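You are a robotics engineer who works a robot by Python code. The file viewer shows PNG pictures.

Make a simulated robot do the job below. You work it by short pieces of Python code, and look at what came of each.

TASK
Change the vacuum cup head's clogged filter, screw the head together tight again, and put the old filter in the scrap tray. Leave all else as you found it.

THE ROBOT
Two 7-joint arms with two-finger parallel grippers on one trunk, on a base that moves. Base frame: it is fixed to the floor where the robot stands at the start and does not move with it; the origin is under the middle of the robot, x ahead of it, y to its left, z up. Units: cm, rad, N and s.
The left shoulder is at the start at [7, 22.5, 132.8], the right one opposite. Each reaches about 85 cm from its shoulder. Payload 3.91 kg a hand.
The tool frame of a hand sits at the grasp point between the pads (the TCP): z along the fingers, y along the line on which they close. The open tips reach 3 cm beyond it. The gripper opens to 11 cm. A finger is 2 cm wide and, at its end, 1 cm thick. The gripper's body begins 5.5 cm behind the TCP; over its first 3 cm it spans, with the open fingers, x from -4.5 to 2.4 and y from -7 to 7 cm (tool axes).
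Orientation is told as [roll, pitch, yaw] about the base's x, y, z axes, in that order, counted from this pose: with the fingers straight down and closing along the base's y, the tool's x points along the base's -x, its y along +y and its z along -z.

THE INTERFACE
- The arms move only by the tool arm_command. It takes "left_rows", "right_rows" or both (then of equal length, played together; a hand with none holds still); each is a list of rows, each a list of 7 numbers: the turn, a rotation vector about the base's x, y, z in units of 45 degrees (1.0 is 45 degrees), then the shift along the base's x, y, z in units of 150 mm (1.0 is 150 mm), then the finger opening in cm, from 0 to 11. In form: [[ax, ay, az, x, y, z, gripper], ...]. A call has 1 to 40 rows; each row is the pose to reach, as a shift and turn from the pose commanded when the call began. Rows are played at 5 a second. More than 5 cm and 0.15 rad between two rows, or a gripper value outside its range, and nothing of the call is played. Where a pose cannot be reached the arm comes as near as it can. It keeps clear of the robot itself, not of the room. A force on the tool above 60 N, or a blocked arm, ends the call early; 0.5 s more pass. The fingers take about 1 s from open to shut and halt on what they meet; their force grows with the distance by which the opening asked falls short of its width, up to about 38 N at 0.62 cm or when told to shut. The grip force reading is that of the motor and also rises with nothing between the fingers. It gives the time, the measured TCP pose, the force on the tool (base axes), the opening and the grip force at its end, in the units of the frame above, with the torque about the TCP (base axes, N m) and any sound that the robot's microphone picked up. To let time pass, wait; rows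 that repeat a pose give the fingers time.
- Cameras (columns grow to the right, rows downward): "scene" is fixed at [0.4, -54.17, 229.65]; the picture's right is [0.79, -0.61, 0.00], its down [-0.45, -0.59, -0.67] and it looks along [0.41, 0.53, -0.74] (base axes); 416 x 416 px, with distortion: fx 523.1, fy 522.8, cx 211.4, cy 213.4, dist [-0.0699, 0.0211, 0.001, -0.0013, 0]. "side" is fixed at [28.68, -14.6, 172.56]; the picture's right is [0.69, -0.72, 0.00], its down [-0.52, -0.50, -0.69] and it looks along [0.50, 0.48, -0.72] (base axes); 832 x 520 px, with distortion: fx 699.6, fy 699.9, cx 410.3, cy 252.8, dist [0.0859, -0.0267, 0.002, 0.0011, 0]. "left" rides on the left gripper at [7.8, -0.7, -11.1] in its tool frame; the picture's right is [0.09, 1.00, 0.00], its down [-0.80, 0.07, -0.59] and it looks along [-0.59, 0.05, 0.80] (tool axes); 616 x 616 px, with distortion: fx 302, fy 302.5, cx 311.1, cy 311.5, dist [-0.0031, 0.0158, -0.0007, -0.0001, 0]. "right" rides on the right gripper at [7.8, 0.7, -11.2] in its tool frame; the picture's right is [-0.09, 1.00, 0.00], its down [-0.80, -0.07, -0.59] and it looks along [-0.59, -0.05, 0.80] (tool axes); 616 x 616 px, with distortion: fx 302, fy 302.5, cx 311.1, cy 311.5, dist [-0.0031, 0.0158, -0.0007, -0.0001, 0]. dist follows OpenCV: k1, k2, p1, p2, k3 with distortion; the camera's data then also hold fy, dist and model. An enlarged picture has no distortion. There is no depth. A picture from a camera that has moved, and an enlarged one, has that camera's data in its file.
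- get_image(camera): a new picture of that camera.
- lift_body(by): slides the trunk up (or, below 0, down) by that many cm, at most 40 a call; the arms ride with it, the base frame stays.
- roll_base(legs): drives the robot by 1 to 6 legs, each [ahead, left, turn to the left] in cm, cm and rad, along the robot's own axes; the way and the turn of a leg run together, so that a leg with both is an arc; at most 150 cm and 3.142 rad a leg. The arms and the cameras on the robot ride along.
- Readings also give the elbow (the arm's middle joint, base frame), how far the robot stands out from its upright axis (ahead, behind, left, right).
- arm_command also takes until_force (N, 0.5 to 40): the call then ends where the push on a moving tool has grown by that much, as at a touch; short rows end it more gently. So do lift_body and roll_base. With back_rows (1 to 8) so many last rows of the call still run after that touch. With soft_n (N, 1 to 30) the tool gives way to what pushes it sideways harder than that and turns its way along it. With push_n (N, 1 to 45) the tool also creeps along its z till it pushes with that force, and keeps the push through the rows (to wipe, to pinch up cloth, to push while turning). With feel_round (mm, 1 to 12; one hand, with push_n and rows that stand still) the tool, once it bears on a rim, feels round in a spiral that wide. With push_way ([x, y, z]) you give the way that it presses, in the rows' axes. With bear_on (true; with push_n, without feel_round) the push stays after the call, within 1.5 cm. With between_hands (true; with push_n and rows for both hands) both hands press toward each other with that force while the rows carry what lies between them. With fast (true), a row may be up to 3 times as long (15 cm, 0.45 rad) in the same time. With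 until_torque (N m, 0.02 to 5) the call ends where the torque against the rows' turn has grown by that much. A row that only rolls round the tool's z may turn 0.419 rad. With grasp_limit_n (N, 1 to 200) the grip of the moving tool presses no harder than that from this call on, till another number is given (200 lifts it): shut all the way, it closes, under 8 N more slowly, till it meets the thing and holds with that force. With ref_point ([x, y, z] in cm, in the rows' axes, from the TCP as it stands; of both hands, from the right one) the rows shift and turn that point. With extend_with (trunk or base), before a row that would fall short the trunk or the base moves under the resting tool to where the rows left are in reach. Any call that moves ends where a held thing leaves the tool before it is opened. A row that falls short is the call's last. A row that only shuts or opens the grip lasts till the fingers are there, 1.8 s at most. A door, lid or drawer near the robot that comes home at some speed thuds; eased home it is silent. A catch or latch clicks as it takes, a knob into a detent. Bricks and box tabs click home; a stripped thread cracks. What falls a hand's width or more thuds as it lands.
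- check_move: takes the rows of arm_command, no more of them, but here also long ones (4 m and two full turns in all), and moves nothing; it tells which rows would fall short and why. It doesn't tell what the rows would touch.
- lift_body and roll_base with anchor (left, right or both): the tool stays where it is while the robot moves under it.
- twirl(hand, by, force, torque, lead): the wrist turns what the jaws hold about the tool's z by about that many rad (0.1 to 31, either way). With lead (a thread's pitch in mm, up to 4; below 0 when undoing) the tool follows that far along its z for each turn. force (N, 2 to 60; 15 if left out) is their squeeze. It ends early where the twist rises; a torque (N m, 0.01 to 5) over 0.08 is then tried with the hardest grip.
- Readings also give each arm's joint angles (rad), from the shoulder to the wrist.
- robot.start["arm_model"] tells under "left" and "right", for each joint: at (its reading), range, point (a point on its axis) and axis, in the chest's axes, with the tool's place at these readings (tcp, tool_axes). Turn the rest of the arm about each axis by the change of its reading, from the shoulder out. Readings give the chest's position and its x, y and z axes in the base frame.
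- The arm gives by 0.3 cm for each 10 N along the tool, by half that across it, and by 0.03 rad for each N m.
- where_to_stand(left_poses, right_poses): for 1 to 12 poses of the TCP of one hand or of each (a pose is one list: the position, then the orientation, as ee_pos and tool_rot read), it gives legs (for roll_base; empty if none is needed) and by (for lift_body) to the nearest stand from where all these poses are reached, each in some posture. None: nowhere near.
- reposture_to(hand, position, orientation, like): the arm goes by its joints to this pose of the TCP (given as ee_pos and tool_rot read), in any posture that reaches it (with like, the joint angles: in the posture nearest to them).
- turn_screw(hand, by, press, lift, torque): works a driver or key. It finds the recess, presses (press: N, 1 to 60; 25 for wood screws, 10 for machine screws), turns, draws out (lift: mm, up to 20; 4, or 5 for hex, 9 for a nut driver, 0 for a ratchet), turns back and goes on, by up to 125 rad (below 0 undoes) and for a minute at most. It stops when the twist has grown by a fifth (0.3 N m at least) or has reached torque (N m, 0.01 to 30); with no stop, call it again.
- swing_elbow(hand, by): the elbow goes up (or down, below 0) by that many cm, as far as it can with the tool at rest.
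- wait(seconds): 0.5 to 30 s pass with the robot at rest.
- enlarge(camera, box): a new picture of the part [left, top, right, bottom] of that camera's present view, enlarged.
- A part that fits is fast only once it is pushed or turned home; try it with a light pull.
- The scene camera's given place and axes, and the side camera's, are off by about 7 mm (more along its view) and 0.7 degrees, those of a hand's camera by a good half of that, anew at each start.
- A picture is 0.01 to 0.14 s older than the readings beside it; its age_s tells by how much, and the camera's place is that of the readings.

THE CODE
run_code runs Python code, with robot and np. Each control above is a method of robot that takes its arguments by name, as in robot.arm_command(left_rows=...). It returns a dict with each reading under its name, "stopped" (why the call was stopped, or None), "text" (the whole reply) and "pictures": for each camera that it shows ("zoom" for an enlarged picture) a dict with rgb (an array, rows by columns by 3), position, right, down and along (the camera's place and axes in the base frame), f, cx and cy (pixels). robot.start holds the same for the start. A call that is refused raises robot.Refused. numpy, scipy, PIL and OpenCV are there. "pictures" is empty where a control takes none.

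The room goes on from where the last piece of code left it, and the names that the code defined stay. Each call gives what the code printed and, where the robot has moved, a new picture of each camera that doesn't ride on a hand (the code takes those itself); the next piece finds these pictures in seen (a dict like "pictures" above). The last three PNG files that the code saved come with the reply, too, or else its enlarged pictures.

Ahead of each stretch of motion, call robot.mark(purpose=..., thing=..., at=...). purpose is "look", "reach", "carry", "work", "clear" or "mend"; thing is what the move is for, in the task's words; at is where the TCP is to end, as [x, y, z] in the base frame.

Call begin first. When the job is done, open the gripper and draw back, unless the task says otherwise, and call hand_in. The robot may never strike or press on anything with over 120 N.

Request:
begin()

```text
The code runs in /workdir/runs/start0.
clock: 0.0
left_ee_pos: [36.81, 47.51, 120.56]
left_tool_rot: [0.0, 0.002, 0.002]
left_contact_force: [0.1, 0.9, 0.1]
left_torque: [-0.02, 0.02, -0.03]
left_grip_width: 11.0
left_gripper_force: 0.0
left_joint angles: [0.061, 2.423, -0.276, 1.944, -1.033, 0.714, 1.997]
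left_elbow: [7.76, 42.83, 154.91]
right_ee_pos: [30.38, 4.55, 120.64]
right_tool_rot: [-0.001, 0.001, -0.001]
right_contact_force: [-0.1, -0.2, -1.1]
right_torque: [0.01, -0.01, -0.02]
right_grip_width: 11.01
right_gripper_force: 0.1
right_joint angles: [2.721, 0.056, -2.023, 2.1, -0.599, 0.801, -2.52]
right_elbow: [20.02, -22.27, 160.0]
trunk travel left (down, up): [-82.3, 11.7]
robot x, y, heading: [-0.02, -0.23, -0.002]
stands out: [41.7, 26.5, 54.4, 29.8]
chest position: [0.44, 0.23, 132.73]
chest axes: [[1.0, 0.0, -0.0027], [0.0, 1.0, -0.002], [0.0027, 0.002, 1.0]]
at 0 s; pictures: scene, side
```

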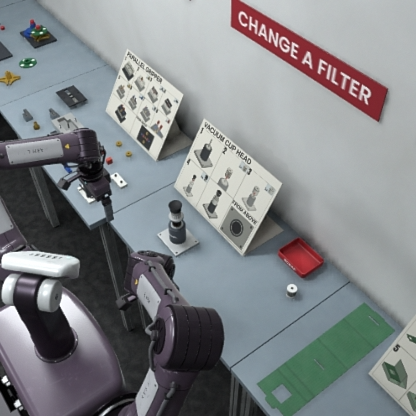

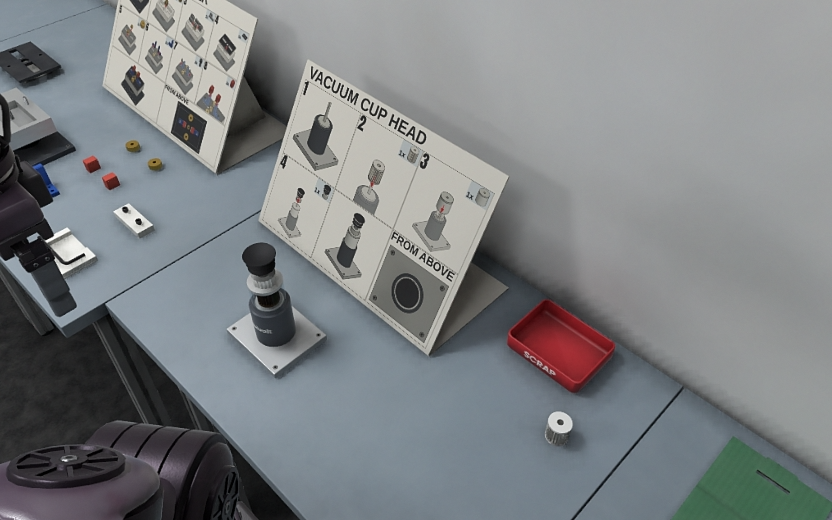

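```python
from PIL import Image
def save(p,name): Image.fromarray(p['rgb']).save(name)
z1=robot.enlarge(camera='side',box=[250,50,520,360])['pictures']['zoom']; save(z1,'card.png')
z2=robot.enlarge(camera='side',box=[205,230,345,385])['pictures']['zoom']; save(z2,'head.png')
z3=robot.enlarge(camera='side',box=[490,290,640,460])['pictures']['zoom']; save(z3,'new.png')
for z in (z1,z2,z3): print({k:(v if k!='rgb' else v.shape) for k,v in z.items()})
print(robot.start.keys()); print(robot.start['arm_model'])
for k,p in robot.start['pictures'].items(): print(k,{a:(v if a!='rgb' else v.shape) for a,v in p.items()})
```

```text
{'position': array([ 28.68, -14.6 , 172.56]), 'right': array([ 0.694 , -0.7199,  0.    ]), 'down': array([-0.5201, -0.5013, -0.6915]), 'along': array([ 0.4979,  0.4799, -0.7224]), 'f': 1175.8, 'cx': 458.2, 'cy': 338.8, 'age_s': 0.088, 'rgb': (518, 832, 3)}
{'position': array([ 28.68, -14.6 , 172.56]), 'right': array([ 0.694 , -0.7199,  0.    ]), 'down': array([-0.5201, -0.5013, -0.6915]), 'along': array([ 0.4979,  0.4799, -0.7224]), 'f': 2350.2, 'cx': 867.8, 'cy': 76.5, 'age_s': 0.088, 'rgb': (518, 832, 3)}
{'position': array([ 28.68, -14.6 , 172.56]), 'right': array([ 0.694 , -0.7199,  0.    ]), 'down': array([-0.5201, -0.5013, -0.6915]), 'along': array([ 0.4979,  0.4799, -0.7224]), 'f': 2155.0, 'cx': -55.8, 'cy': -113.1, 'age_s': 0.088, 'rgb': (518, 832, 3)}
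dict_keys(['stopped', 'text', 'clock', 'left_ee_pos', 'left_tool_rot', 'left_contact_force', 'left_torque', 'left_grip_width', 'left_gripper_force', 'left_joint angles', 'left_elbow', 'right_ee_pos', 'right_tool_rot', 'right_contact_force', 'right_torque', 'right_grip_width', 'right_gripper_force', 'right_joint angles', 'right_elbow', 'trunk travel left (down, up)', 'robot x, y, heading', 'stands out', 'chest position', 'chest axes', 'pictures', 'arm_model'])
{'left': {'at': [0.06161, 2.42252, -0.27663, 1.94482, -1.03323, 0.71314, 1.99648], 'range': [[-1.15192, 2.96706], [-0.40143, 2.56563], [-2.56563, 2.56563], [0.03491, 2.51327], [-1.46608, 1.46608], [-2.00713, 2.00713], [-3.00197, 3.00197]], 'point': [[6.65, 15.23, 0.07], [6.65, 22.23, 0.08], [6.21, 28.15, 6.85], [7.14, 42.36, 22.41], [34.04, 42.34, 12.78], [36.09, 46.83, 7.13], [36.11, 46.84, 1.63]], 'axis': [[0.0, -1.0, -0.002], [0.9979, -0.0001, 0.0643], [0.0484, -0.6572, -0.7521], [-0.2318, 0.7251, -0.6485], [-0.31, -0.6869, -0.6573], [-0.9107, 0.4131, -0.0023], [-0.0038, -0.0028, 1.0]], 'slides': [False, False, False, False, False, False, False], 'tcp': [36.16, 46.88, -11.87], 'tool_axes': [[-1.0, 0.0002, -0.0038], [0.0002, 1.0, 0.0028], [0.0038, 0.0028, -1.0]]}, 'right': {'at': [2.72062, 0.05603, -2.02301, 2.09963, -0.59812, 0.8018, -2.52043], 'range': [[-1.15192, 2.96706], [-0.40143, 2.56563], [-2.56563, 2.56563], [0.03491, 2.51327], [-1.46608, 1.46608], [-2.00713, 2.00713], [-3.00197, 3.00197]], 'point': [[6.65, -15.77, 0.01], [6.65, -22.77, -0.01], [10.3, -23.29, 8.2], [19.66, -22.71, 27.1], [25.28, 1.03, 12.23], [29.68, 4.18, 7.05], [29.71, 4.19, 1.55]], 'axis': [[0.0, -1.0, -0.002], [0.9138, 0.0008, -0.4063], [0.4056, -0.0579, 0.9122], [-0.8119, 0.4355, 0.3887], [0.562, 0.4033, 0.7221], [-0.5822, 0.813, -0.001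], [0.0046, 0.0021, -1.0]], 'slides': [False, False, False, False, False, False, False], 'tcp': [29.77, 4.22, -11.95], 'tool_axes': [[-1.0, -0.0002, -0.0046], [-0.0002, 1.0, 0.0021], [0.0046, 0.0021, -1.0]]}}
scene {'position': array([  0.4 , -54.17, 229.65]), 'right': array([ 0.7936, -0.6084,  0.    ]), 'down': array([-0.4506, -0.5879, -0.6718]), 'along': array([ 0.4087,  0.5332, -0.7407]), 'f': 523.1, 'cx': 211.4, 'cy': 213.4, 'fy': 522.8, 'dist': array([-0.0699,  0.0211,  0.001 , -0.0013,  0.    ]), 'model': 'radial', 'age_s': 0.116, 'rgb': (416, 416, 3)}
right {'position': array([ 22.77,   5.42, 131.69]), 'right': array([ 0.0876,  0.9961, -0.0021]), 'down': array([ 0.8023, -0.0694,  0.5929]), 'along': array([ 0.5904, -0.0536, -0.8053]), 'f': 302.0, 'cx': 311.1, 'cy': 311.5, 'fy': 302.5, 'dist': array([-0.0031,  0.0158, -0.0007, -0.0001,  0.    ]), 'model': 'radial', 'age_s': 0.019, 'rgb': (616, 616, 3)}
left {'position': array([ 29.06,  46.62, 131.62]), 'right': array([-8.91e-02,  9.96e-01, -6.00e-04]), 'down': array([0.8013, 0.0721, 0.5938]), 'along': array([ 0.5915,  0.0525, -0.8046]), 'f': 302.0, 'cx': 311.1, 'cy': 311.5, 'fy': 302.5, 'dist': array([-0.0031,  0.0158, -0.0007, -0.0001,  0.    ]), 'model': 'radial', 'age_s': 0.02, 'rgb': (616, 616, 3)}
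side {'position': array([ 28.68, -14.6 , 172.56]), 'right': array([ 0.694 , -0.7199,  0.    ]), 'down': array([-0.5201, -0.5013, -0.6915]), 'along': array([ 0.4979,  0.4799, -0.7224]), 'f': 699.6, 'cx': 410.3, 'cy': 252.8, 'fy': 699.9, 'dist': array([ 0.0859, -0.0267,  0.002 ,  0.0011,  0.    ]), 'model': 'radial', 'age_s': 0.088, 'rgb': (520, 832, 3)}
at 0 s; pictures: card.png, head.png, new.png
```

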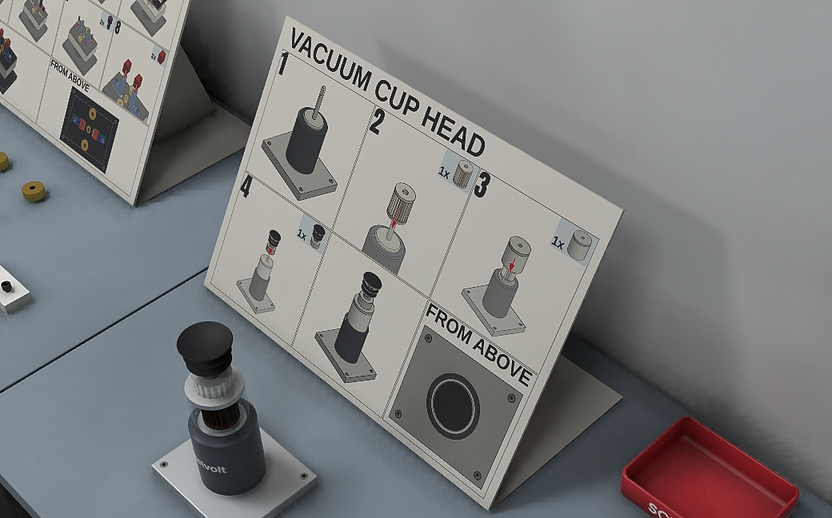

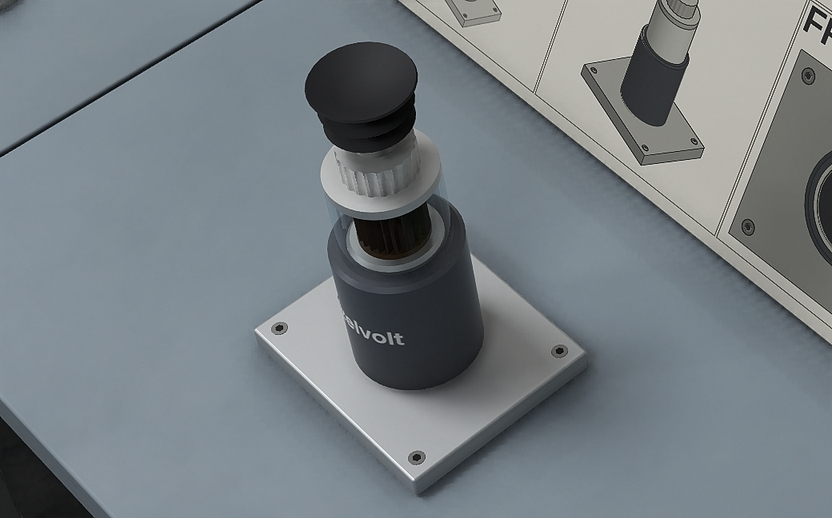

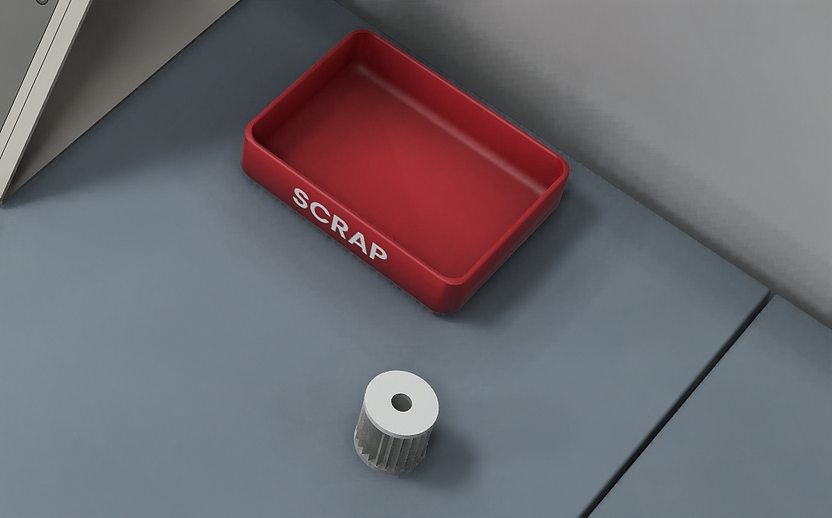

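```python
z=robot.enlarge(camera='side',box=[285,90,425,220])['pictures']['zoom']; save(z,'c1.png')
z=robot.enlarge(camera='side',box=[400,165,500,260])['pictures']['zoom']; save(z,'c2.png')
z=robot.enlarge(camera='side',box=[262,170,382,290])['pictures']['zoom']; save(z,'c3.png')
```

```text
at 0 s; pictures: c1.png, c2.png, c3.png
```

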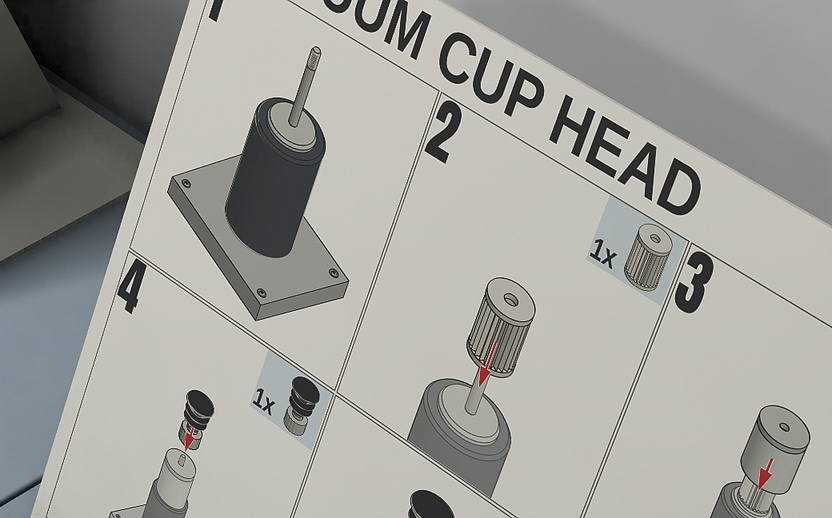

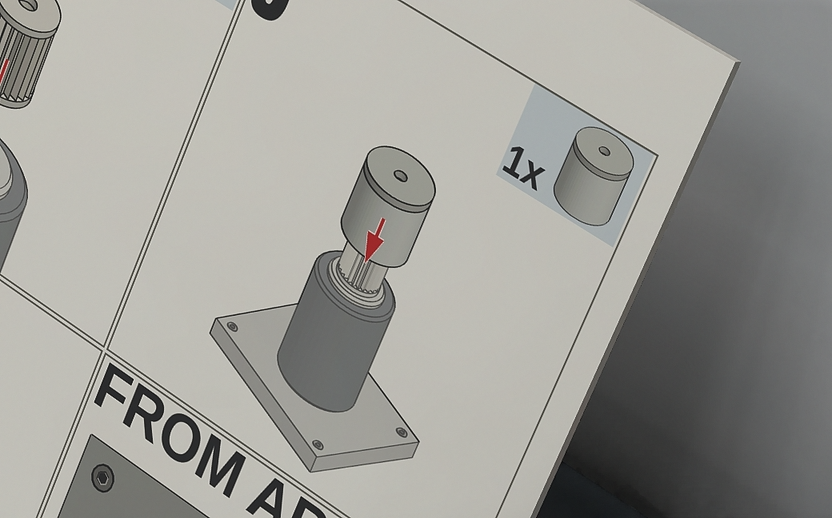

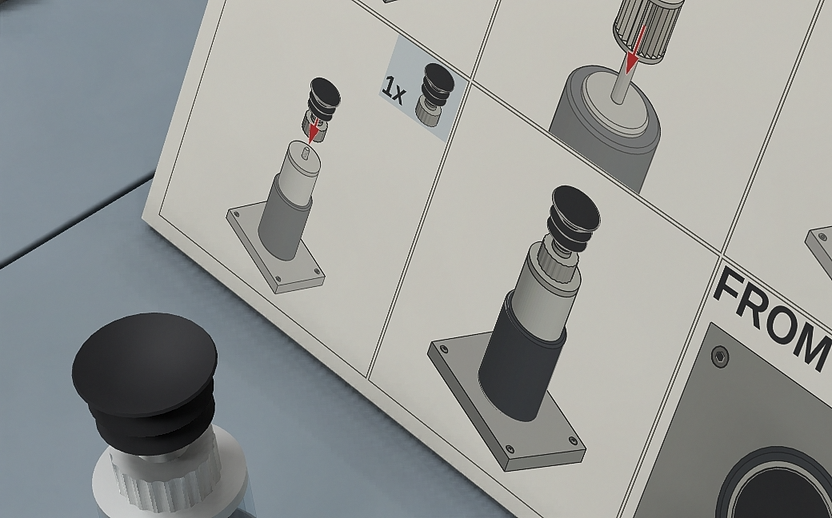

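```python
zs=robot.enlarge(camera='scene',box=[143,190,213,260])['pictures']['zoom']; save(zs,'s1.png')
print({k:(v if k!='rgb' else v.shape) for k,v in zs.items()})
pr=robot.get_image(camera='right')['pictures']['right']; save(pr,'r.png')
pl=robot.get_image(camera='left')['pictures']['left']; save(pl,'l.png')
```

```text
{'position': array([  0.4 , -54.17, 229.65]), 'right': array([ 0.7936, -0.6084,  0.    ]), 'down': array([-0.4506, -0.5879, -0.6718]), 'along': array([ 0.4087,  0.5332, -0.7407]), 'f': 3105.8, 'cx': 406.4, 'cy': 138.9, 'age_s': 0.116, 'rgb': (416, 416, 3)}
at 0 s; pictures: s1.png, r.png, l.png
```

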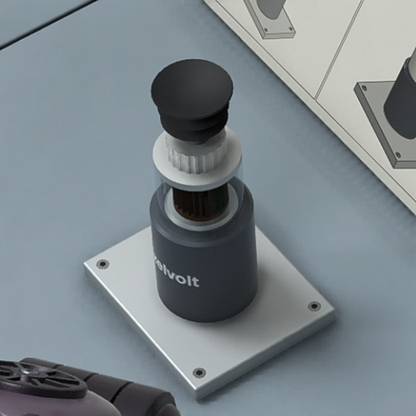

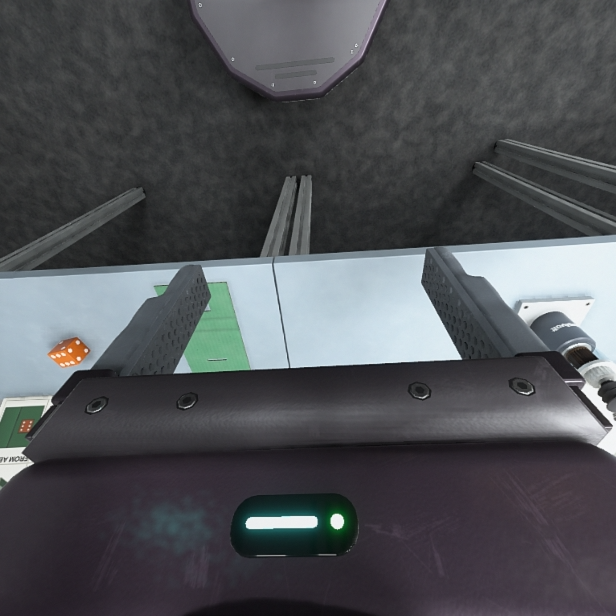

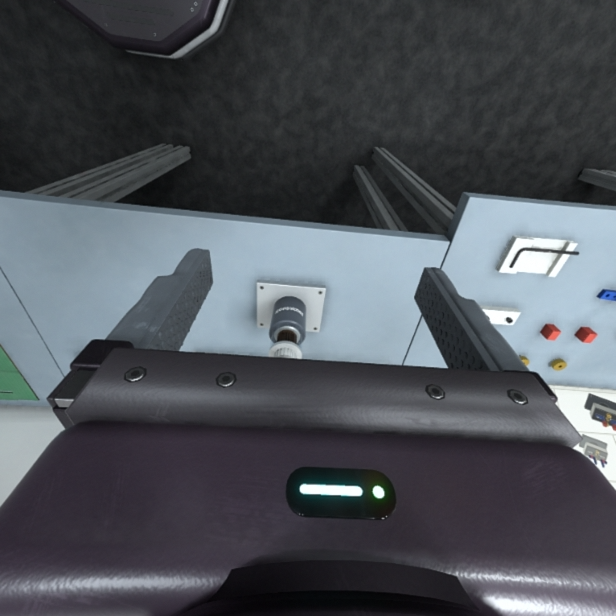

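```python
zr=robot.enlarge(camera='right',box=[496,290,616,410])['pictures']['zoom']; save(zr,'r.png')
zl=robot.enlarge(camera='left',box=[240,265,344,369])['pictures']['zoom']; save(zl,'l.png')
zs2=robot.enlarge(camera='scene',box=[265,230,340,305])['pictures']['zoom']; save(zs2,'s2.png')
for z in (zr,zl,zs2): print({k:(v if k!='rgb' else v.shape) for k,v in z.items()})
```

```text
{'position': array([ 22.77,   5.42, 131.69]), 'right': array([ 0.0876,  0.9961, -0.0021]), 'down': array([ 0.8023, -0.0694,  0.5929]), 'along': array([ 0.5904, -0.0536, -0.8053]), 'f': 1555.2, 'cx': -942.7, 'cy': 109.9, 'age_s': 0.019, 'rgb': (616, 616, 3)}
{'position': array([ 29.06,  46.62, 131.62]), 'right': array([-8.91e-02,  9.96e-01, -6.00e-04]), 'down': array([0.8013, 0.0721, 0.5938]), 'along': array([ 0.5915,  0.0525, -0.8046]), 'f': 1788.2, 'cx': 420.8, 'cy': 275.3, 'age_s': 0.02, 'rgb': (616, 616, 3)}
{'position': array([  0.4 , -54.17, 229.65]), 'right': array([ 0.7936, -0.6084,  0.    ]), 'down': array([-0.4506, -0.5879, -0.6718]), 'along': array([ 0.4087,  0.5332, -0.7407]), 'f': 2868.0, 'cx': -294.2, 'cy': -90.3, 'age_s': 0.116, 'rgb': (416, 416, 3)}
at 0 s; pictures: r.png, l.png, s2.png
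```

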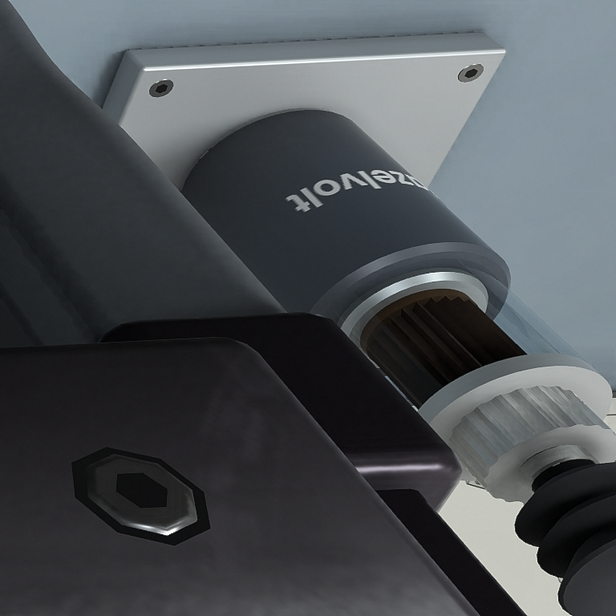

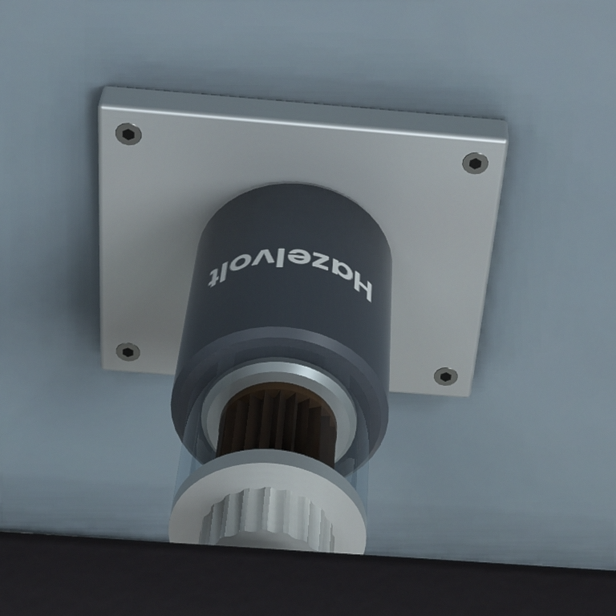

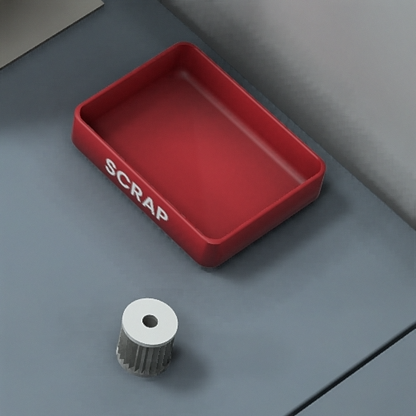

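```python
def ray(p,u,v):
    d=p['along']+p['right']*(u-p['cx'])/p['f']+p['down']*(v-p['cy'])/p.get('fy',p['f'])
    return np.array(p['position'],float),d/np.linalg.norm(d)
def tri(obs):
    A=np.zeros((3,3));b=np.zeros(3)
    rs=[ray(*o) for o in obs]
    for o,d in rs:
        M=np.eye(3)-np.outer(d,d);A+=M;b+=M@o
    X=np.linalg.solve(A,b)
    return X.round(2),[round(float(np.linalg.norm(np.cross(X-o,d))),2) for o,d in rs]
def onz(p,u,v,z):
    o,d=ray(p,u,v);return o+d*(z-o[2])/d[2]
def proj(p,X):
    r=np.array(X)-p['position'];a=r@p['along']
    return np.stack([p['cx']+p['f']*(r@p['right'])/a,p['cy']+p.get('fy',p['f'])*(r@p['down'])/a],-1)
A=[(z2,279.5,328.5),(zs,103,264),(zr,470.5,73),(zl,475,163)] # near left
B=[(z2,416.5,457.5),(zs,199.5,373),(zr,161.5,88.5),(zl,128.5,134)] # near right
C=[(z2,559.5,351.5),(zs,314.5,306),(zl,128,352)]
for o in (A,B,C): print(tri(o), tri(o[:2]), tri(o[2:]) if len(o)>3 else '', tri([o[0],o[-1]]))
print('cup top',tri([(z2,361,82),(zs,192,88.5)]))
print('new filter top',tri([(z3,401.5,402),(zs2,150,321)]))
print('tray',tri([(z3,359,31),(zs2,184,44)]),tri([(z3,247,129),(zs2,76,111)]),tri([(z3,456,284),(zs2,214,242)]),tri([(z3,567,167),(zs2,324,167)]))
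```

```text
(array([57.63, 50.74, 87.59]), [0.56, 0.66, 0.36, 0.34]) (array([54.8 , 44.53, 95.67]), [0.49, 0.49]) (array([57.11, 50.65, 88.09]), [0.18, 0.18]) (array([57.66, 50.75, 86.78]), [0.07, 0.07])
(array([57.57, 40.63, 87.46]), [0.46, 0.64, 0.26, 0.3]) (array([ 52.38,  31.07, 101.91]), [0.19, 0.19]) (array([57.14, 40.62, 87.81]), [0.13, 0.13]) (array([57.49, 40.52, 86.93]), [0.05, 0.05])
(array([65.87, 40.54, 87.23]), [0.46, 0.71, 0.25]) (array([ 50.91,  18.53, 120.95]), [0.0, 0.0])  (array([65.65, 40.43, 86.96]), [0.1, 0.1])
cup top (array([64.77, 50.63, 98.45]), [0.52, 0.52])
new filter top (array([77.7 ,  4.8 , 90.03]), [0.52, 0.52])
tray (array([96.4 , 20.44, 86.17]), [0.6, 0.6]) (array([86.1 , 19.84, 87.9 ]), [0.54, 0.54]) (array([85.22,  6.97, 88.86]), [0.61, 0.61]) (array([95.3 ,  7.33, 87.71]), [0.62, 0.62])
at 0 s; pictures: none, as the robot has not moved
```

```python
from scipy.optimize import least_squares
from scipy.spatial.transform import Rotation as Rot
import cv2
def adj(p,d):
    q=dict(p);R=Rot.from_rotvec(d[3:]).as_matrix()
    q['position']=p['position']+d[:3]
    for k in('right','down','along'): q[k]=R@p[k]
    return q
camid={id(z1):0,id(z2):0,id(z3):0,id(zs):1,id(zs2):1,id(zr):2,id(zl):3}
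D=[(zl,445.5,376.5)]
free=[[(z3,401.5,402),(zs2,150,321)]]
tray=[[(z3,359,31),(zs2,184,44)],[(z3,247,129),(zs2,76,111)],[(z3,456,284),(zs2,214,242)],[(z3,567,167),(zs2,324,167)]]
def res(x):
    d=x[:24].reshape(4,6);cx,cy,z,a,b,th,zc=x[24:31]
    r=[]
    for i,s in enumerate([(0.5,0.008),(0.5,0.008),(0.25,0.004),(0.25,0.004)]):
        r+=list(d[i,:3]/s[0])+list(d[i,3:]/s[1])
    c,s=np.cos(th),np.sin(th)
    def P(i,j): return np.array([cx+c*a*i-s*b*j,cy+s*a*i+c*b*j,z])
    for obs,X,sg in((A,P(-1,1),.6),(B,P(-1,-1),.6),(C,P(1,-1),.6),(D,P(1,1),.6),([(z2,361,82),(zs,192,88.5)],np.array([cx,cy,zc]),1.5),(free[0],x[31:34],.7)):
        for p,u,v in obs: r+=list((proj(adj(p,d[camid[id(p)]]),X)-[u,v])/sg)
    for k,obs in enumerate(tray):
        X=np.array([x[35+2*k],x[36+2*k],x[34]])
        for p,u,v in obs: r+=list((proj(adj(p,d[camid[id(p)]]),X)-[u,v])/3)
    return np.array(r)
x0=np.r_[np.zeros(24),61.6,45.6,87.5,4,5,0,105,78,5,90,89,96,20,86,20,85,7,95,7]
S=least_squares(res,x0);print(S.cost,S.x[24:].round(2));print(S.x[:24].reshape(4,6).round(3))
print(np.sqrt(np.diag(np.linalg.inv(S.jac.T@S.jac)))[24:].round(2))
dd=S.x[:24].reshape(4,6)
Z1=adj(z1,dd[0]);Z2=adj(z2,dd[0]);Z3=adj(z3,dd[0]);ZS=adj(zs,dd[1]);ZR=adj(zr,dd[2]);ZL=adj(zl,dd[3])
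zz=robot.enlarge(camera='side',box=[222,238,308,325])['pictures']['zoom'];ZZ=adj(zz,dd[0])
Image.fromarray(zz['rgb'][:,200:650]).resize((900,1036),Image.LANCZOS).save('h.png');print(zz['f'])
```

```text
7.458082388498262 [ 6.1340e+01  4.5440e+01  8.7470e+01  4.0800e+00  5.0800e+00 -1.0000e-02
  1.0448e+02  7.7450e+01  4.7600e+00  8.9560e+01  8.9000e+01  9.3810e+01
  1.8950e+01  8.4880e+01  1.9150e+01  8.4590e+01  6.7100e+00  9.3820e+01
  6.6700e+00]
[[-0.396 -0.378  0.481  0.003 -0.001 -0.   ]
 [ 0.025  0.023 -0.089 -0.002  0.005  0.001]
 [ 0.144  0.174 -0.271 -0.008  0.001  0.002]
 [-0.052 -0.086  0.173 -0.001  0.001 -0.002]]
[0.28 0.26 0.35 0.02 0.03 0.   0.31 0.49 0.36 0.8  1.04 0.78 0.56 0.7
 0.55 0.69 0.45 0.78 0.46]
4182.1
at 0 s; pictures: h.png
```

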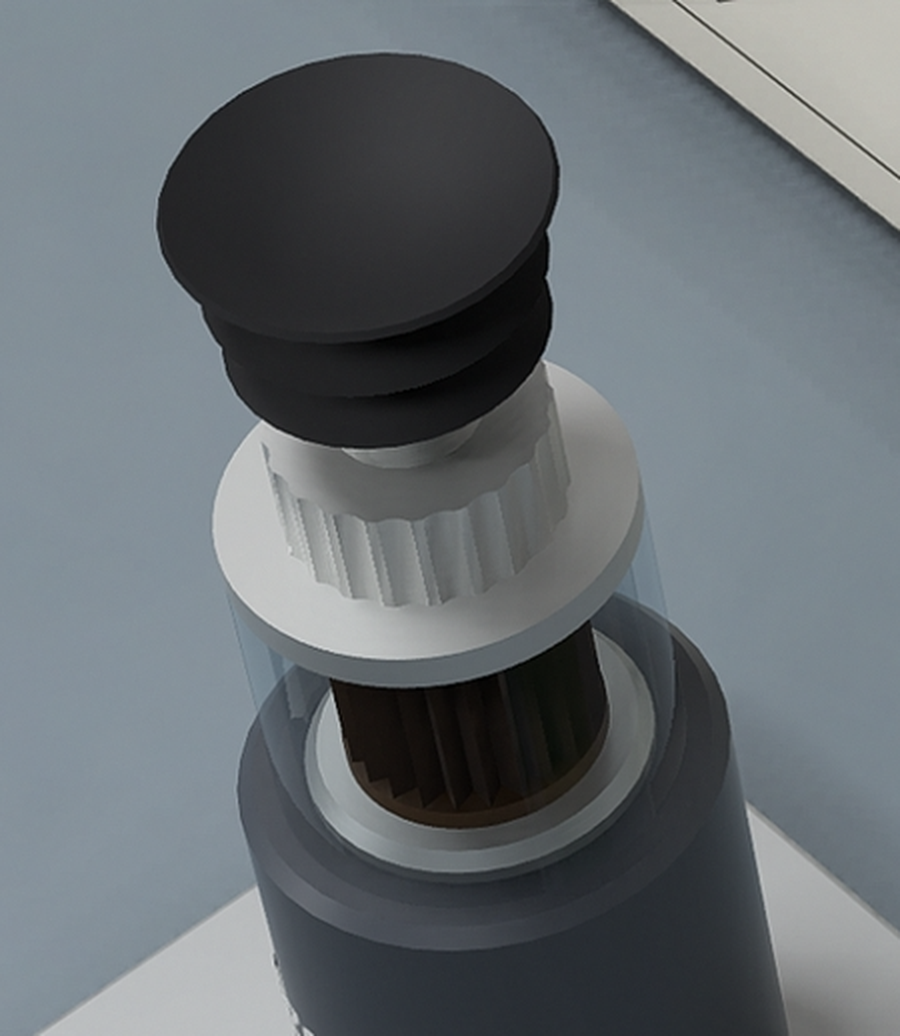

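```python
np.set_printoptions(suppress=True,precision=3,linewidth=150)
HX,HY=S.x[24:26]
def fitc(p,pts,z0,c=None):
    c=c if c is not None else (HX,HY)
    def f(x): return [np.linalg.norm(onz(p,u,v,x[0])[:2]-c)-x[1] for u,v in pts]
    s=least_squares(f,[z0,2]);return s.x.round(2),np.abs(s.fun).max().round(2)
T=lambda L:[(200+(u+.5)/2-.5,(v+.5)/2-.5) for u,v in L]
for n,L,z in [('cup top',[(157,218),(385,53),(555,165),(310,333),(230,103),(490,80),(480,275),(200,298)],104),
 ('bellow1',[(203,310),(330,396),(470,355),(549,250)],103),
 ('bellow2',[(224,360),(350,447),(480,415),(552,315)],102),
 ('nut top',[(263,445),(300,497),(370,519),(450,510),(520,465),(553,400)],101),
 ('nut bot',[(289,550),(350,600),(430,605),(500,580),(560,520),(570,480)],100),
 ('lid top',[(212,520),(260,618),(380,660),(520,625),(620,535),(639,470),(590,385)],100),
 ('lid bot',[(260,642),(390,688),(530,650),(625,560),(644,500)],99),
 ('filter bot',[(350,770),(400,817),(465,828),(560,795),(608,715)],95),
 ('spigot',[(305,760),(350,843),(460,873),(580,835),(655,720)],95),
 ('body top',[(238,790),(290,895),(450,950),(620,900),(730,740)],94)]:
    print(n,fitc(ZZ,T(L),z))
print('lid L',fitc(ZL,[(169,525),(200,480),(270,462),(335,485),(367,535)],100))
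print('lid R',fitc(ZR,[(429,438),(470,393),(550,365),(600,380),(611,405)],100))
# plate lower corner -> table height
c=onz(Z2,415,481,87.47);print('plate corner',c)
for z in (86,86.3,86.5,86.7):print(z,proj(Z2,[c[0],c[1],z]))
print('card',onz(Z1,206,286,86.5),onz(Z1,490,510,86.5),onz(Z1,622,398,86.5))
for y in (55,56,57):
    o,d=ray(Z1,288,16);print(o+d*(y-o[1])/d[1])
for y in (24,25,26):
    o,d=ray(Z1,624,210);print(o+d*(y-o[1])/d[1])
print('edge',onz(Z2,0,398,86.5),onz(Z2,108,517,86.5))
for z in (89.5,90,90.5):
    c=onz(Z3,401.5,402,z);print(c,np.linalg.norm(onz(Z3,364,400,z)-onz(Z3,439,404,z)),np.linalg.norm(onz(Z3,391,402,z)-onz(Z3,412,402,z)),fitc(Z3,[(354,445),(365,466),(390,475),(415,467)],86.5,c[:2]))
```

```text
cup top (array([104.57,   2.19]), np.float64(0.11))
bellow1 (array([103.32,   1.98]), np.float64(0.06))
bellow2 (array([102.29,   1.88]), np.float64(0.02))
nut top (array([100.82,   1.68]), np.float64(0.03))
nut bot (array([99.33,  1.69]), np.float64(0.03))
lid top (array([99.34,  2.49]), np.float64(0.05))
lid bot (array([98.88,  2.5 ]), np.float64(0.06))
filter bot (array([95.15,  1.59]), np.float64(0.01))
spigot (array([94.94,  2.11]), np.float64(0.02))
body top (array([94.55,  2.97]), np.float64(0.02))
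lid L (array([99.3,  2.5]), np.float64(0.03))
lid R (array([99.32,  2.4 ]), np.float64(0.09))
plate corner [56.405 39.495 87.47 ]
86 [419.881 500.122]
86.3 [418.933 496.254]
86.5 [418.299 493.667]
86.7 [417.663 491.072]
card [75.182 67.733 86.5  ] [74.866 26.063 86.5  ] [93.523 25.838 86.5  ]
[ 80.644  55.    121.759]
[ 81.392  56.    121.027]
[ 82.14   57.    120.294]
[ 86.865  24.    115.277]
[ 88.368  25.    113.795]
[ 89.871  26.    112.313]
edge [46.518 57.151 86.5  ] [46.334 48.226 86.5  ]
[77.496  4.776 89.5  ] 3.256288441753281 0.918192564323027 (array([85.77,  1.53]), np.float64(0.06))
[77.201  4.657 90.   ] 3.2367992744157883 0.9126971025866828 (array([86.29,  1.52]), np.float64(0.06))
[76.907  4.539 90.5  ] 3.217310107078296 0.9072016408503387 (array([86.81,  1.51]), np.float64(0.06))
at 0 s; pictures: none, as the robot has not moved
```

```python
for z in (15,25,35): print('base front',onz(pr,290,97,z))
print('edge',onz(pr,100,266,86.5),onz(pr,273,258,86.5),onz(pl,448,237,86.5),onz(pl,468,196,86.5))
r=robot.where_to_stand(left_poses=[[61.3,45.4,102.8,0,0,0],[61.3,45.4,112,0,0,0]],right_poses=[[61.3,45.4,99,0,0,0.6],[61.3,45.4,108,0,0,0.6],[88.5,13,90.5,0,0,0],[88.5,13,97,0,0,0],[77.2,4.7,90,0,0,0]])
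print(r['text'])
```

```text
base front [24.234 -1.624 15.   ]
base front [24.109 -1.021 25.   ]
base front [23.983 -0.417 35.   ]
edge [ 43.441 -31.999  86.5  ] [44.496 -2.874 86.5  ] [45.842 69.687 86.5  ] [39.524 70.344 86.5  ]
legs: [[30.0, 22.5, 0.0], [0.0, 0.0, 0.262]]
by: -10.0
at 0 s; pictures: scene, side
```

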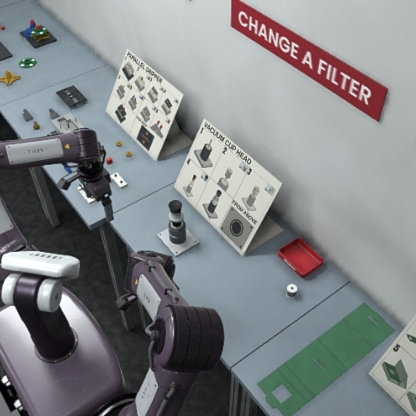

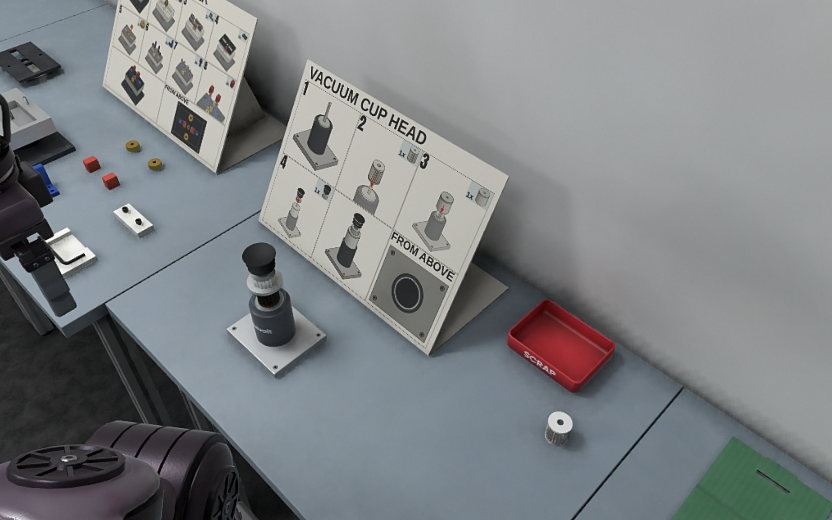

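```python
AM=robot.start['arm_model']
R0=np.diag([-1.,1,-1])
def Rof(rpy): return Rot.from_euler('xyz',rpy).as_matrix()@R0
def fk(h,q):
    m=AM[h];R=np.eye(3);t=np.zeros(3);pts=[]
    for i in range(7):
        p=np.array(m['point'][i]);a=np.array(m['axis'][i]);a=a/np.linalg.norm(a)
        pts.append(R@p+t)
        Ri=Rot.from_rotvec(a*(q[i]-m['at'][i])).as_matrix()
        t=t+R@(p-Ri@p);R=R@Ri
    return R@np.array(m['tcp'])+t,R@np.array(m['tool_axes']).T,pts
def ik(h,pos,rpy,chest,q0=None):
    m=AM[h];rg=np.array(m['range']);q0=np.array(m['at'] if q0 is None else q0)
    def f(q):
        p,R,_=fk(h,q)
        return np.r_[p+chest-pos,30*Rot.from_matrix(R@Rof(rpy).T).as_rotvec(),0.1*(q-q0)]
    s=least_squares(f,np.clip(q0,rg[:,0]+.06,rg[:,1]-.06),bounds=(rg[:,0]+.05,rg[:,1]-.05))
    return s.x,np.linalg.norm(s.fun[:6]),fk(h,s.x)[2][3]+chest
for ch in ([24.4,18.2,122.7],[22.4,20.2,122.7]):
    ch=np.array(ch);print(ch)
    for h,pos,rpy in [('left',[61.3,45.4,102.8],[0,0,0]),('left',[61.3,45.4,102.8],[0,0,-1]),('left',[61.3,45.4,110],[0,0,0]),('left',[58,70,110],[0,0,0]),('right',[61.3,45.4,99],[0,0,0.8]),('right',[61.3,45.4,108],[0,0,0.8]),('right',[62,25,90],[0,0,0.8]),('right',[88.5,13,91],[0,0,0]),('right',[77.2,4.7,90],[0,0,0.3])]:
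        q,e,el=ik(h,np.array(pos),rpy,ch);print(h,pos,rpy,q.round(2),round(e,2),el.round(0))
```

```text
[ 24.4  18.2 122.7]
left [61.3, 45.4, 102.8] [0, 0, 0] [-0.31  2.46  0.23  2.29 -0.82  0.48  2.73] 0.0 [ 40.  59. 145.]
left [61.3, 45.4, 102.8] [0, 0, -1] [-0.29  2.52  0.19  2.29 -0.75  0.49  1.75] 0.0 [ 40.  58. 146.]
left [61.3, 45.4, 110] [0, 0, 0] [-0.11  2.49  0.26  2.26 -0.91  0.7   2.69] 0.0 [ 36.  58. 147.]
left [58, 70, 110] [0, 0, 0] [ 0.11  2.42 -0.45  1.89 -1.01  0.71  1.85] 0.0 [ 30.  61. 145.]
right [61.3, 45.4, 99] [0, 0, 0.8] [ 2.51 -0.35 -2.16  1.68 -0.22  0.65 -2.95] 13.05 [ 48.   7. 144.]
right [61.3, 45.4, 108] [0, 0, 0.8] [ 2.65 -0.35 -2.15  1.58 -0.13  0.87 -2.95] 9.97 [ 45.   7. 147.]
right [62, 25, 90] [0, 0, 0.8] [ 2.5  -0.35 -2.38  2.01 -0.2   0.37 -2.95] 10.48 [ 49.   7. 144.]
right [88.5, 13, 91] [0, 0, 0] [ 2.   -0.08 -2.52  1.3  -0.62  0.53 -2.95] 11.2 [ 59.  -1. 134.]
right [77.2, 4.7, 90] [0, 0, 0.3] [ 2.22 -0.05 -2.52  1.87 -0.65  0.26 -2.95] 14.82 [ 56.  -2. 140.]
[ 22.4  20.2 122.7]
left [61.3, 45.4, 102.8] [0, 0, 0] [-0.4   2.52  0.32  2.22 -0.8   0.5   2.78] 0.0 [ 40.  59. 145.]
left [61.3, 45.4, 102.8] [0, 0, -1] [-0.4   2.52  0.32  2.22 -0.8   0.5   1.78] 0.0 [ 40.  59. 145.]
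left [61.3, 45.4, 110] [0, 0, 0] [-0.22  2.52  0.37  2.19 -0.93  0.7   2.73] 0.0 [ 36.  59. 147.]
left [58, 70, 110] [0, 0, 0] [ 0.05  2.41 -0.35  1.89 -1.02  0.71  1.92] 0.0 [ 30.  63. 145.]
right [61.3, 45.4, 99] [0, 0, 0.8] [ 2.51 -0.35 -2.23  1.66 -0.16  0.68 -2.95] 12.57 [ 46.   9. 144.]
right [61.3, 45.4, 108] [0, 0, 0.8] [ 2.65 -0.35 -2.22  1.56 -0.07  0.89 -2.95] 9.41 [ 43.   9. 147.]
right [62, 25, 90] [0, 0, 0.8] [ 2.51 -0.35 -2.45  1.99 -0.15  0.39 -2.95] 11.31 [ 47.   9. 144.]
right [88.5, 13, 91] [0, 0, 0] [ 1.98 -0.05 -2.52  1.28 -0.62  0.51 -2.95] 12.94 [ 57.   0. 133.]
right [77.2, 4.7, 90] [0, 0, 0.3] [ 2.21 -0.02 -2.52  1.86 -0.68  0.23 -2.95] 16.77 [ 54.  -1. 139.]
at 0 s; pictures: none, as the robot has not moved
```

```python
for ch in ([24.4,18.2,122.7],[22.4,22.2,122.7],[24.4,22.2,124.7]):
    ch=np.array(ch);print(ch)
    for h,pos,rpy in [('left',[61.3,45.4,102.8],[0,0,-1.57]),('left',[61.3,45.4,110],[0,0,-1.57]),('left',[58,70,110],[0,0,-1.57]),('right',[61.3,45.4,99],[0,0,-0.3]),('right',[61.3,45.4,108],[0,0,-0.3]),('right',[62,25,90],[0,0,-0.3]),('right',[88.5,13,91],[0,0,-0.8]),('right',[88.5,13,98],[0,0,-0.8]),('right',[77.2,4.7,90],[0,0,-0.8])]:
        q,e,el=ik(h,np.array(pos),rpy,ch);print(h,pos,rpy,q.round(2),round(e,2),el.round(0))
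```

```text
[ 24.4  18.2 122.7]
left [61.3, 45.4, 102.8] [0, 0, -1.57] [-0.29  2.52  0.19  2.29 -0.75  0.49  1.18] 0.0 [ 40.  58. 146.]
left [61.3, 45.4, 110] [0, 0, -1.57] [-0.1   2.52  0.24  2.26 -0.89  0.71  1.13] 0.0 [ 35.  58. 147.]
left [58, 70, 110] [0, 0, -1.57] [ 0.06  2.52 -0.5   1.91 -0.85  0.76  0.34] 0.0 [ 31.  59. 147.]
right [61.3, 45.4, 99] [0, 0, -0.3] [ 1.7  -0.35 -1.62  1.25 -1.37  0.14 -2.79] 6.94 [ 58.   8. 126.]
right [61.3, 45.4, 108] [0, 0, -0.3] [ 2.1  -0.35 -1.71  1.3  -1.21  0.54 -2.65] 6.75 [ 55.   8. 136.]
right [62, 25, 90] [0, 0, -0.3] [ 2.15 -0.28 -2.35  1.75 -0.56  0.41 -2.39] 0.0 [ 55.   5. 137.]
right [88.5, 13, 91] [0, 0, -0.8] [ 1.67 -0.21 -2.52  0.59 -0.99  0.83 -2.91] 0.01 [ 60.   3. 124.]
right [88.5, 13, 98] [0, 0, -0.8] [ 1.84 -0.19 -2.52  0.7  -1.03  0.91 -2.9 ] 0.01 [ 60.   2. 129.]
right [77.2, 4.7, 90] [0, 0, -0.8] [ 2.01  0.22 -2.52  1.54 -0.74  0.45 -2.61] 0.0 [ 58. -10. 134.]
[ 22.4  22.2 122.7]
left [61.3, 45.4, 102.8] [0, 0, -1.57] [-0.45  2.52  0.41  2.23 -0.84  0.49  1.27] 0.0 [ 41.  61. 144.]
left [61.3, 45.4, 110] [0, 0, -1.57] [-0.27  2.52  0.46  2.2  -0.95  0.7   1.22] 0.0 [ 37.  61. 146.]
left [58, 70, 110] [0, 0, -1.57] [ 0.03  2.52 -0.38  1.96 -0.86  0.75  0.47] 0.0 [ 30.  63. 147.]
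right [61.3, 45.4, 99] [0, 0, -0.3] [ 1.72 -0.35 -1.64  1.19 -1.42  0.17 -2.85] 4.11 [ 56.  12. 127.]
right [61.3, 45.4, 108] [0, 0, -0.3] [ 2.07 -0.35 -1.71  1.23 -1.32  0.53 -2.77] 4.08 [ 53.  12. 136.]
right [62, 25, 90] [0, 0, -0.3] [ 2.16 -0.19 -2.41  1.8  -0.55  0.39 -2.48] 0.0 [ 54.   6. 138.]
right [88.5, 13, 91] [0, 0, -0.8] [ 1.68 -0.12 -2.52  0.61 -0.96  0.81 -2.95] 0.85 [ 59.   4. 124.]
right [88.5, 13, 98] [0, 0, -0.8] [ 1.84 -0.11 -2.52  0.71 -1.01  0.88 -2.95] 0.87 [ 58.   4. 129.]
right [77.2, 4.7, 90] [0, 0, -0.8] [ 1.98  0.3  -2.52  1.47 -0.79  0.46 -2.75] 0.0 [ 56.  -8. 133.]
[ 24.4  22.2 124.7]
left [61.3, 45.4, 102.8] [0, 0, -1.57] [-0.45  2.52  0.37  2.3  -0.79  0.42  1.3 ] 0.0 [ 43.  61. 146.]
left [61.3, 45.4, 110] [0, 0, -1.57] [-0.24  2.52  0.4   2.29 -0.87  0.64  1.28] 0.0 [ 39.  61. 148.]
left [58, 70, 110] [0, 0, -1.57] [ 0.07  2.52 -0.46  2.04 -0.81  0.69  0.48] 0.0 [ 31.  63. 149.]
right [61.3, 45.4, 99] [0, 0, -0.3] [ 1.66 -0.35 -1.64  1.24 -1.42  0.11 -2.81] 3.97 [ 58.  12. 127.]
right [61.3, 45.4, 108] [0, 0, -0.3] [ 2.   -0.35 -1.68  1.28 -1.34  0.45 -2.73] 3.82 [ 56.  12. 136.]
right [62, 25, 90] [0, 0, -0.3] [ 2.12 -0.21 -2.41  1.83 -0.54  0.32 -2.45] 0.0 [ 57.   7. 139.]
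right [88.5, 13, 91] [0, 0, -0.8] [ 1.68 -0.1  -2.52  0.71 -0.92  0.76 -2.9 ] 0.0 [ 61.   4. 127.]
right [88.5, 13, 98] [0, 0, -0.8] [ 1.85 -0.08 -2.52  0.82 -0.96  0.84 -2.88] 0.0 [ 60.   3. 132.]
right [77.2, 4.7, 90] [0, 0, -0.8] [ 1.96  0.33 -2.52  1.54 -0.77  0.39 -2.72] 0.0 [ 58.  -9. 134.]
at 0 s; pictures: none, as the robot has not moved
```

```python
def ik2(h,pos,yaw,st,q0=None,pitch=0):
    m=AM[h];rg=np.array(m['range']);q0=np.array(m['at'] if q0 is None else q0)
    Rb=Rot.from_euler('z',st[2]).as_matrix();ch=np.array([st[0],st[1],st[3]])
    pl=Rb.T@(np.array(pos)-ch);Rl=Rb.T@Rof([0,pitch,yaw])
    def f(q):
        p,R,_=fk(h,q)
        mg=np.minimum(q-rg[:,0],rg[:,1]-q)
        return np.r_[p-pl,30*Rot.from_matrix(R@Rl.T).as_rotvec(),0.05*(q-q0),1.5*np.maximum(0,.4-mg)]
    s=least_squares(f,np.clip(q0,rg[:,0]+.06,rg[:,1]-.06),bounds=(rg[:,0]+.01,rg[:,1]-.01))
    q=s.x;mg=np.minimum(q-rg[:,0],rg[:,1]-q)
    return q,np.linalg.norm(s.fun[:6]),Rb@fk(h,q)[2][3]+ch,mg.min()
print('two-handed')
for st in ([30,22.5,.262,122.7],[27,24,.25,122.7],[27,28,.1,122.7]):
    print(st)
    for h,pos,y in [('left',[61.3,45.4,102.8],-1.2),('left',[58,68,110],-1.2),('right',[61.3,45.4,99],-.6),('right',[61.3,45.4,108],-.6),('right',[62,25,90],-.6),('right',[88.5,13,91],-1.3),('right',[77.2,4.7,90],-1.3)]:
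        q,e,el,mg=ik2(h,pos,y,st);print(h,pos,y,q.round(2),round(e,2),el.round(0),round(mg,2))
print('left only')
for st in ([26,0,0,122.7],[26,8,-.25,122.7],[22,12,-.45,122.7]):
    print(st)
    for h,pos,y in [('left',[61.3,45.4,102.8],-1.),('left',[61.3,45.4,110],-1.),('left',[62,25,90],-1),('left',[88.5,13,91],-1.),('left',[77.2,4.7,90],-1.)]:
        q,e,el,mg=ik2(h,pos,y,st);print(h,pos,y,q.round(2),round(e,2),el.round(0),round(mg,2))
```

```text
two-handed
[30, 22.5, 0.262, 122.7]
left [61.3, 45.4, 102.8] -1.2 [-0.82  2.47  0.99  2.26 -1.15  0.39  1.62] 0.03 [ 44.  67. 139.] 0.09
left [58, 68, 110] -1.2 [-0.11  2.31  0.14  2.06 -1.17  0.63  0.82] 0.01 [ 29.  68. 143.] 0.26
right [61.3, 45.4, 99] -0.6 [ 2.04 -0.25 -1.91  1.56 -1.11  0.46 -2.01] 0.03 [ 65.  18. 135.] 0.15
right [61.3, 45.4, 108] -0.6 [ 2.29 -0.22 -1.87  1.56 -1.09  0.71 -2.  ] 0.02 [ 61.  16. 141.] 0.18
right [62, 25, 90] -0.6 [ 1.86  0.33 -2.09  2.18 -1.07  0.   -2.07] 0.01 [ 71.   2. 130.] 0.34
right [88.5, 13, 91] -1.3 [ 1.85  0.61 -2.21  1.46 -1.12  0.27 -2.31] 0.0 [ 70.  -7. 129.] 0.34
right [77.2, 4.7, 90] -1.3 [ 1.92  1.06 -2.23  1.98 -1.19  0.02 -2.28] 0.01 [ 64. -18. 127.] 0.28
[27, 24, 0.25, 122.7]
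left [61.3, 45.4, 102.8] -1.2 [-0.87  2.56  1.01  2.16 -1.14  0.41  1.62] 0.04 [ 44.  67. 139.] 0.01
left [58, 68, 110] -1.2 [-0.23  2.32  0.26  2.   -1.18  0.63  0.87] 0.02 [ 29.  70. 143.] 0.25
right [61.3, 45.4, 99] -0.6 [ 2.04 -0.2  -1.95  1.55 -1.11  0.47 -2.09] 0.02 [ 63.  18. 135.] 0.2
right [61.3, 45.4, 108] -0.6 [ 2.29 -0.18 -1.92  1.55 -1.09  0.71 -2.08] 0.02 [ 59.  16. 141.] 0.22
right [62, 25, 90] -0.6 [ 1.87  0.4  -2.12  2.13 -1.07  0.02 -2.2 ] 0.0 [ 68.   1. 130.] 0.38
right [88.5, 13, 91] -1.3 [ 1.82  0.56 -2.21  1.31 -1.13  0.33 -2.41] 0.01 [ 68.  -4. 128.] 0.34
right [77.2, 4.7, 90] -1.3 [ 1.91  1.02 -2.22  1.86 -1.18  0.07 -2.37] 0.01 [ 61. -16. 127.] 0.29
[27, 28, 0.1, 122.7]
left [61.3, 45.4, 102.8] -1.2 [-0.82  2.48  1.    2.27 -1.15  0.39  1.79] 0.03 [ 48.  70. 139.] 0.09
left [58, 68, 110] -1.2 [ 0.09  2.29  0.    2.2  -1.18  0.63  0.99] 0.01 [ 29.  73. 143.] 0.27
right [61.3, 45.4, 99] -0.6 [ 2.04 -0.25 -1.91  1.57 -1.11  0.46 -2.17] 0.03 [ 61.  18. 135.] 0.15
right [61.3, 45.4, 108] -0.6 [ 2.3  -0.21 -1.87  1.58 -1.09  0.71 -2.15] 0.02 [ 57.  16. 142.] 0.19
right [62, 25, 90] -0.6 [ 1.93  0.32 -2.17  2.11 -1.    0.06 -2.31] 0.0 [ 64.   1. 132.] 0.4
right [88.5, 13, 91] -1.3 [ 1.78  0.38 -2.21  1.14 -1.13  0.4  -2.53] 0.01 [ 65.  -1. 127.] 0.34
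right [77.2, 4.7, 90] -1.3 [ 1.88  0.86 -2.21  1.73 -1.14  0.13 -2.47] 0.01 [ 58. -14. 128.] 0.32
left only
[26, 0, 0, 122.7]
left [61.3, 45.4, 102.8] -1.0 [ 0.04  2.19 -0.28  2.03 -1.08  0.45  1.04] 0.0 [ 34.  47. 140.] 0.38
left [61.3, 45.4, 110] -1.0 [ 0.12  2.31 -0.22  1.99 -1.17  0.63  0.99] 0.01 [ 32.  45. 143.] 0.26
left [62, 25, 90] -1 [-0.91  2.29  0.5   2.21 -0.9   0.05  1.72] 0.02 [ 50.  44. 134.] 0.24
left [88.5, 13, 91] -1.0 [-1.14  2.56  0.83  1.59 -0.86  0.3   1.6 ] 10.99 [ 57.  38. 132.] 0.01
left [77.2, 4.7, 90] -1.0 [-1.14  2.56  0.91  1.89 -0.88  0.19  1.85] 10.44 [ 57.  37. 133.] 0.01
[26, 8, -0.25, 122.7]
left [61.3, 45.4, 102.8] -1.0 [ 0.6   2.27 -0.76  2.32 -1.15  0.39  1.19] 0.03 [ 35.  53. 139.] 0.2
left [61.3, 45.4, 110] -1.0 [ 0.61  2.4  -0.57  2.28 -1.25  0.62  1.15] 0.03 [ 33.  51. 141.] 0.17
left [62, 25, 90] -1 [-0.83  2.2   0.4   2.38 -0.91 -0.06  1.99] 0.02 [ 58.  47. 134.] 0.13
left [88.5, 13, 91] -1.0 [-1.14  2.56  0.75  1.54 -0.89  0.35  1.77] 5.94 [ 65.  37. 132.] 0.01
left [77.2, 4.7, 90] -1.0 [-1.14  2.56  0.87  1.86 -0.9   0.2   2.05] 7.22 [ 65.  37. 132.] 0.01
[22, 12, -0.45, 122.7]
left [61.3, 45.4, 102.8] -1.0 [ 0.78  2.36 -0.96  2.33 -1.19  0.38  1.23] 0.03 [ 35.  55. 138.] 0.18
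left [61.3, 45.4, 110] -1.0 [ 0.75  2.48 -0.74  2.3  -1.29  0.61  1.2 ] 0.04 [ 33.  53. 141.] 0.08
left [62, 25, 90] -1 [-0.76  1.96  0.37  2.36 -1.07 -0.09  1.99] 0.02 [ 58.  50. 130.] 0.16
left [88.5, 13, 91] -1.0 [-1.14  2.56  0.61  1.38 -0.86  0.46  1.82] 3.01 [ 66.  33. 132.] 0.01
left [77.2, 4.7, 90] -1.0 [-1.14  2.56  0.78  1.71 -0.91  0.27  2.1 ] 4.0 [ 66.  33. 132.] 0.01
at 0 s; pictures: none, as the robot has not moved
```

```python
PL=[('left',[61.3,45.4,102.8],-1.4),('left',[61.3,45.4,111],-1.4),('left',[58,68,110],-1.4),('right',[61.3,45.4,99],-.8),('right',[61.3,45.4,108],-.8),('right',[62,27,90],-.8),('right',[88.5,13,91],-1.4),('right',[77.2,4.7,90],-1.4)]
for st in ([26,28,.1,132.7],[26,28,.1,122.7],[26,31,0,132.7],[26,31,0,122.7],[26,34,-.1,132.7],[26,34,-.1,122.7],[24,31,0,132.7],[26,23,.2,132.7],[27,30,0,127.7]):
    o=[ik2(h,p,y,st) for h,p,y in PL]
    print(st,np.array([a[3] for a in o]).round(2),round(max(a[1] for a in o),2))
```

```text
[26, 28, 0.1, 132.7] [0.01 0.07 0.33 0.12 0.15 0.4  0.4  0.4 ] 0.06
[26, 28, 0.1, 122.7] [0.08 0.07 0.27 0.16 0.18 0.4  0.33 0.33] 0.03
[26, 31, 0, 132.7] [0.02 0.1  0.21 0.11 0.13 0.4  0.36 0.4 ] 0.05
[26, 31, 0, 122.7] [0.11 0.11 0.23 0.14 0.17 0.4  0.32 0.34] 0.03
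[26, 34, -0.1, 132.7] [0.05 0.13 0.1  0.09 0.12 0.4  0.17 0.38] 0.13
[26, 34, -0.1, 122.7] [0.14 0.14 0.12 0.12 0.17 0.4  0.27 0.35] 0.03
[24, 31, 0, 132.7] [0.01 0.08 0.27 0.1  0.13 0.4  0.21 0.4 ] 0.11
[26, 23, 0.2, 132.7] [0.01 0.07 0.39 0.08 0.1  0.4  0.4  0.4 ] 0.06
[27, 30, 0, 127.7] [0.12 0.16 0.19 0.09 0.13 0.4  0.37 0.4 ] 0.04
at 0 s; pictures: none, as the robot has not moved
```

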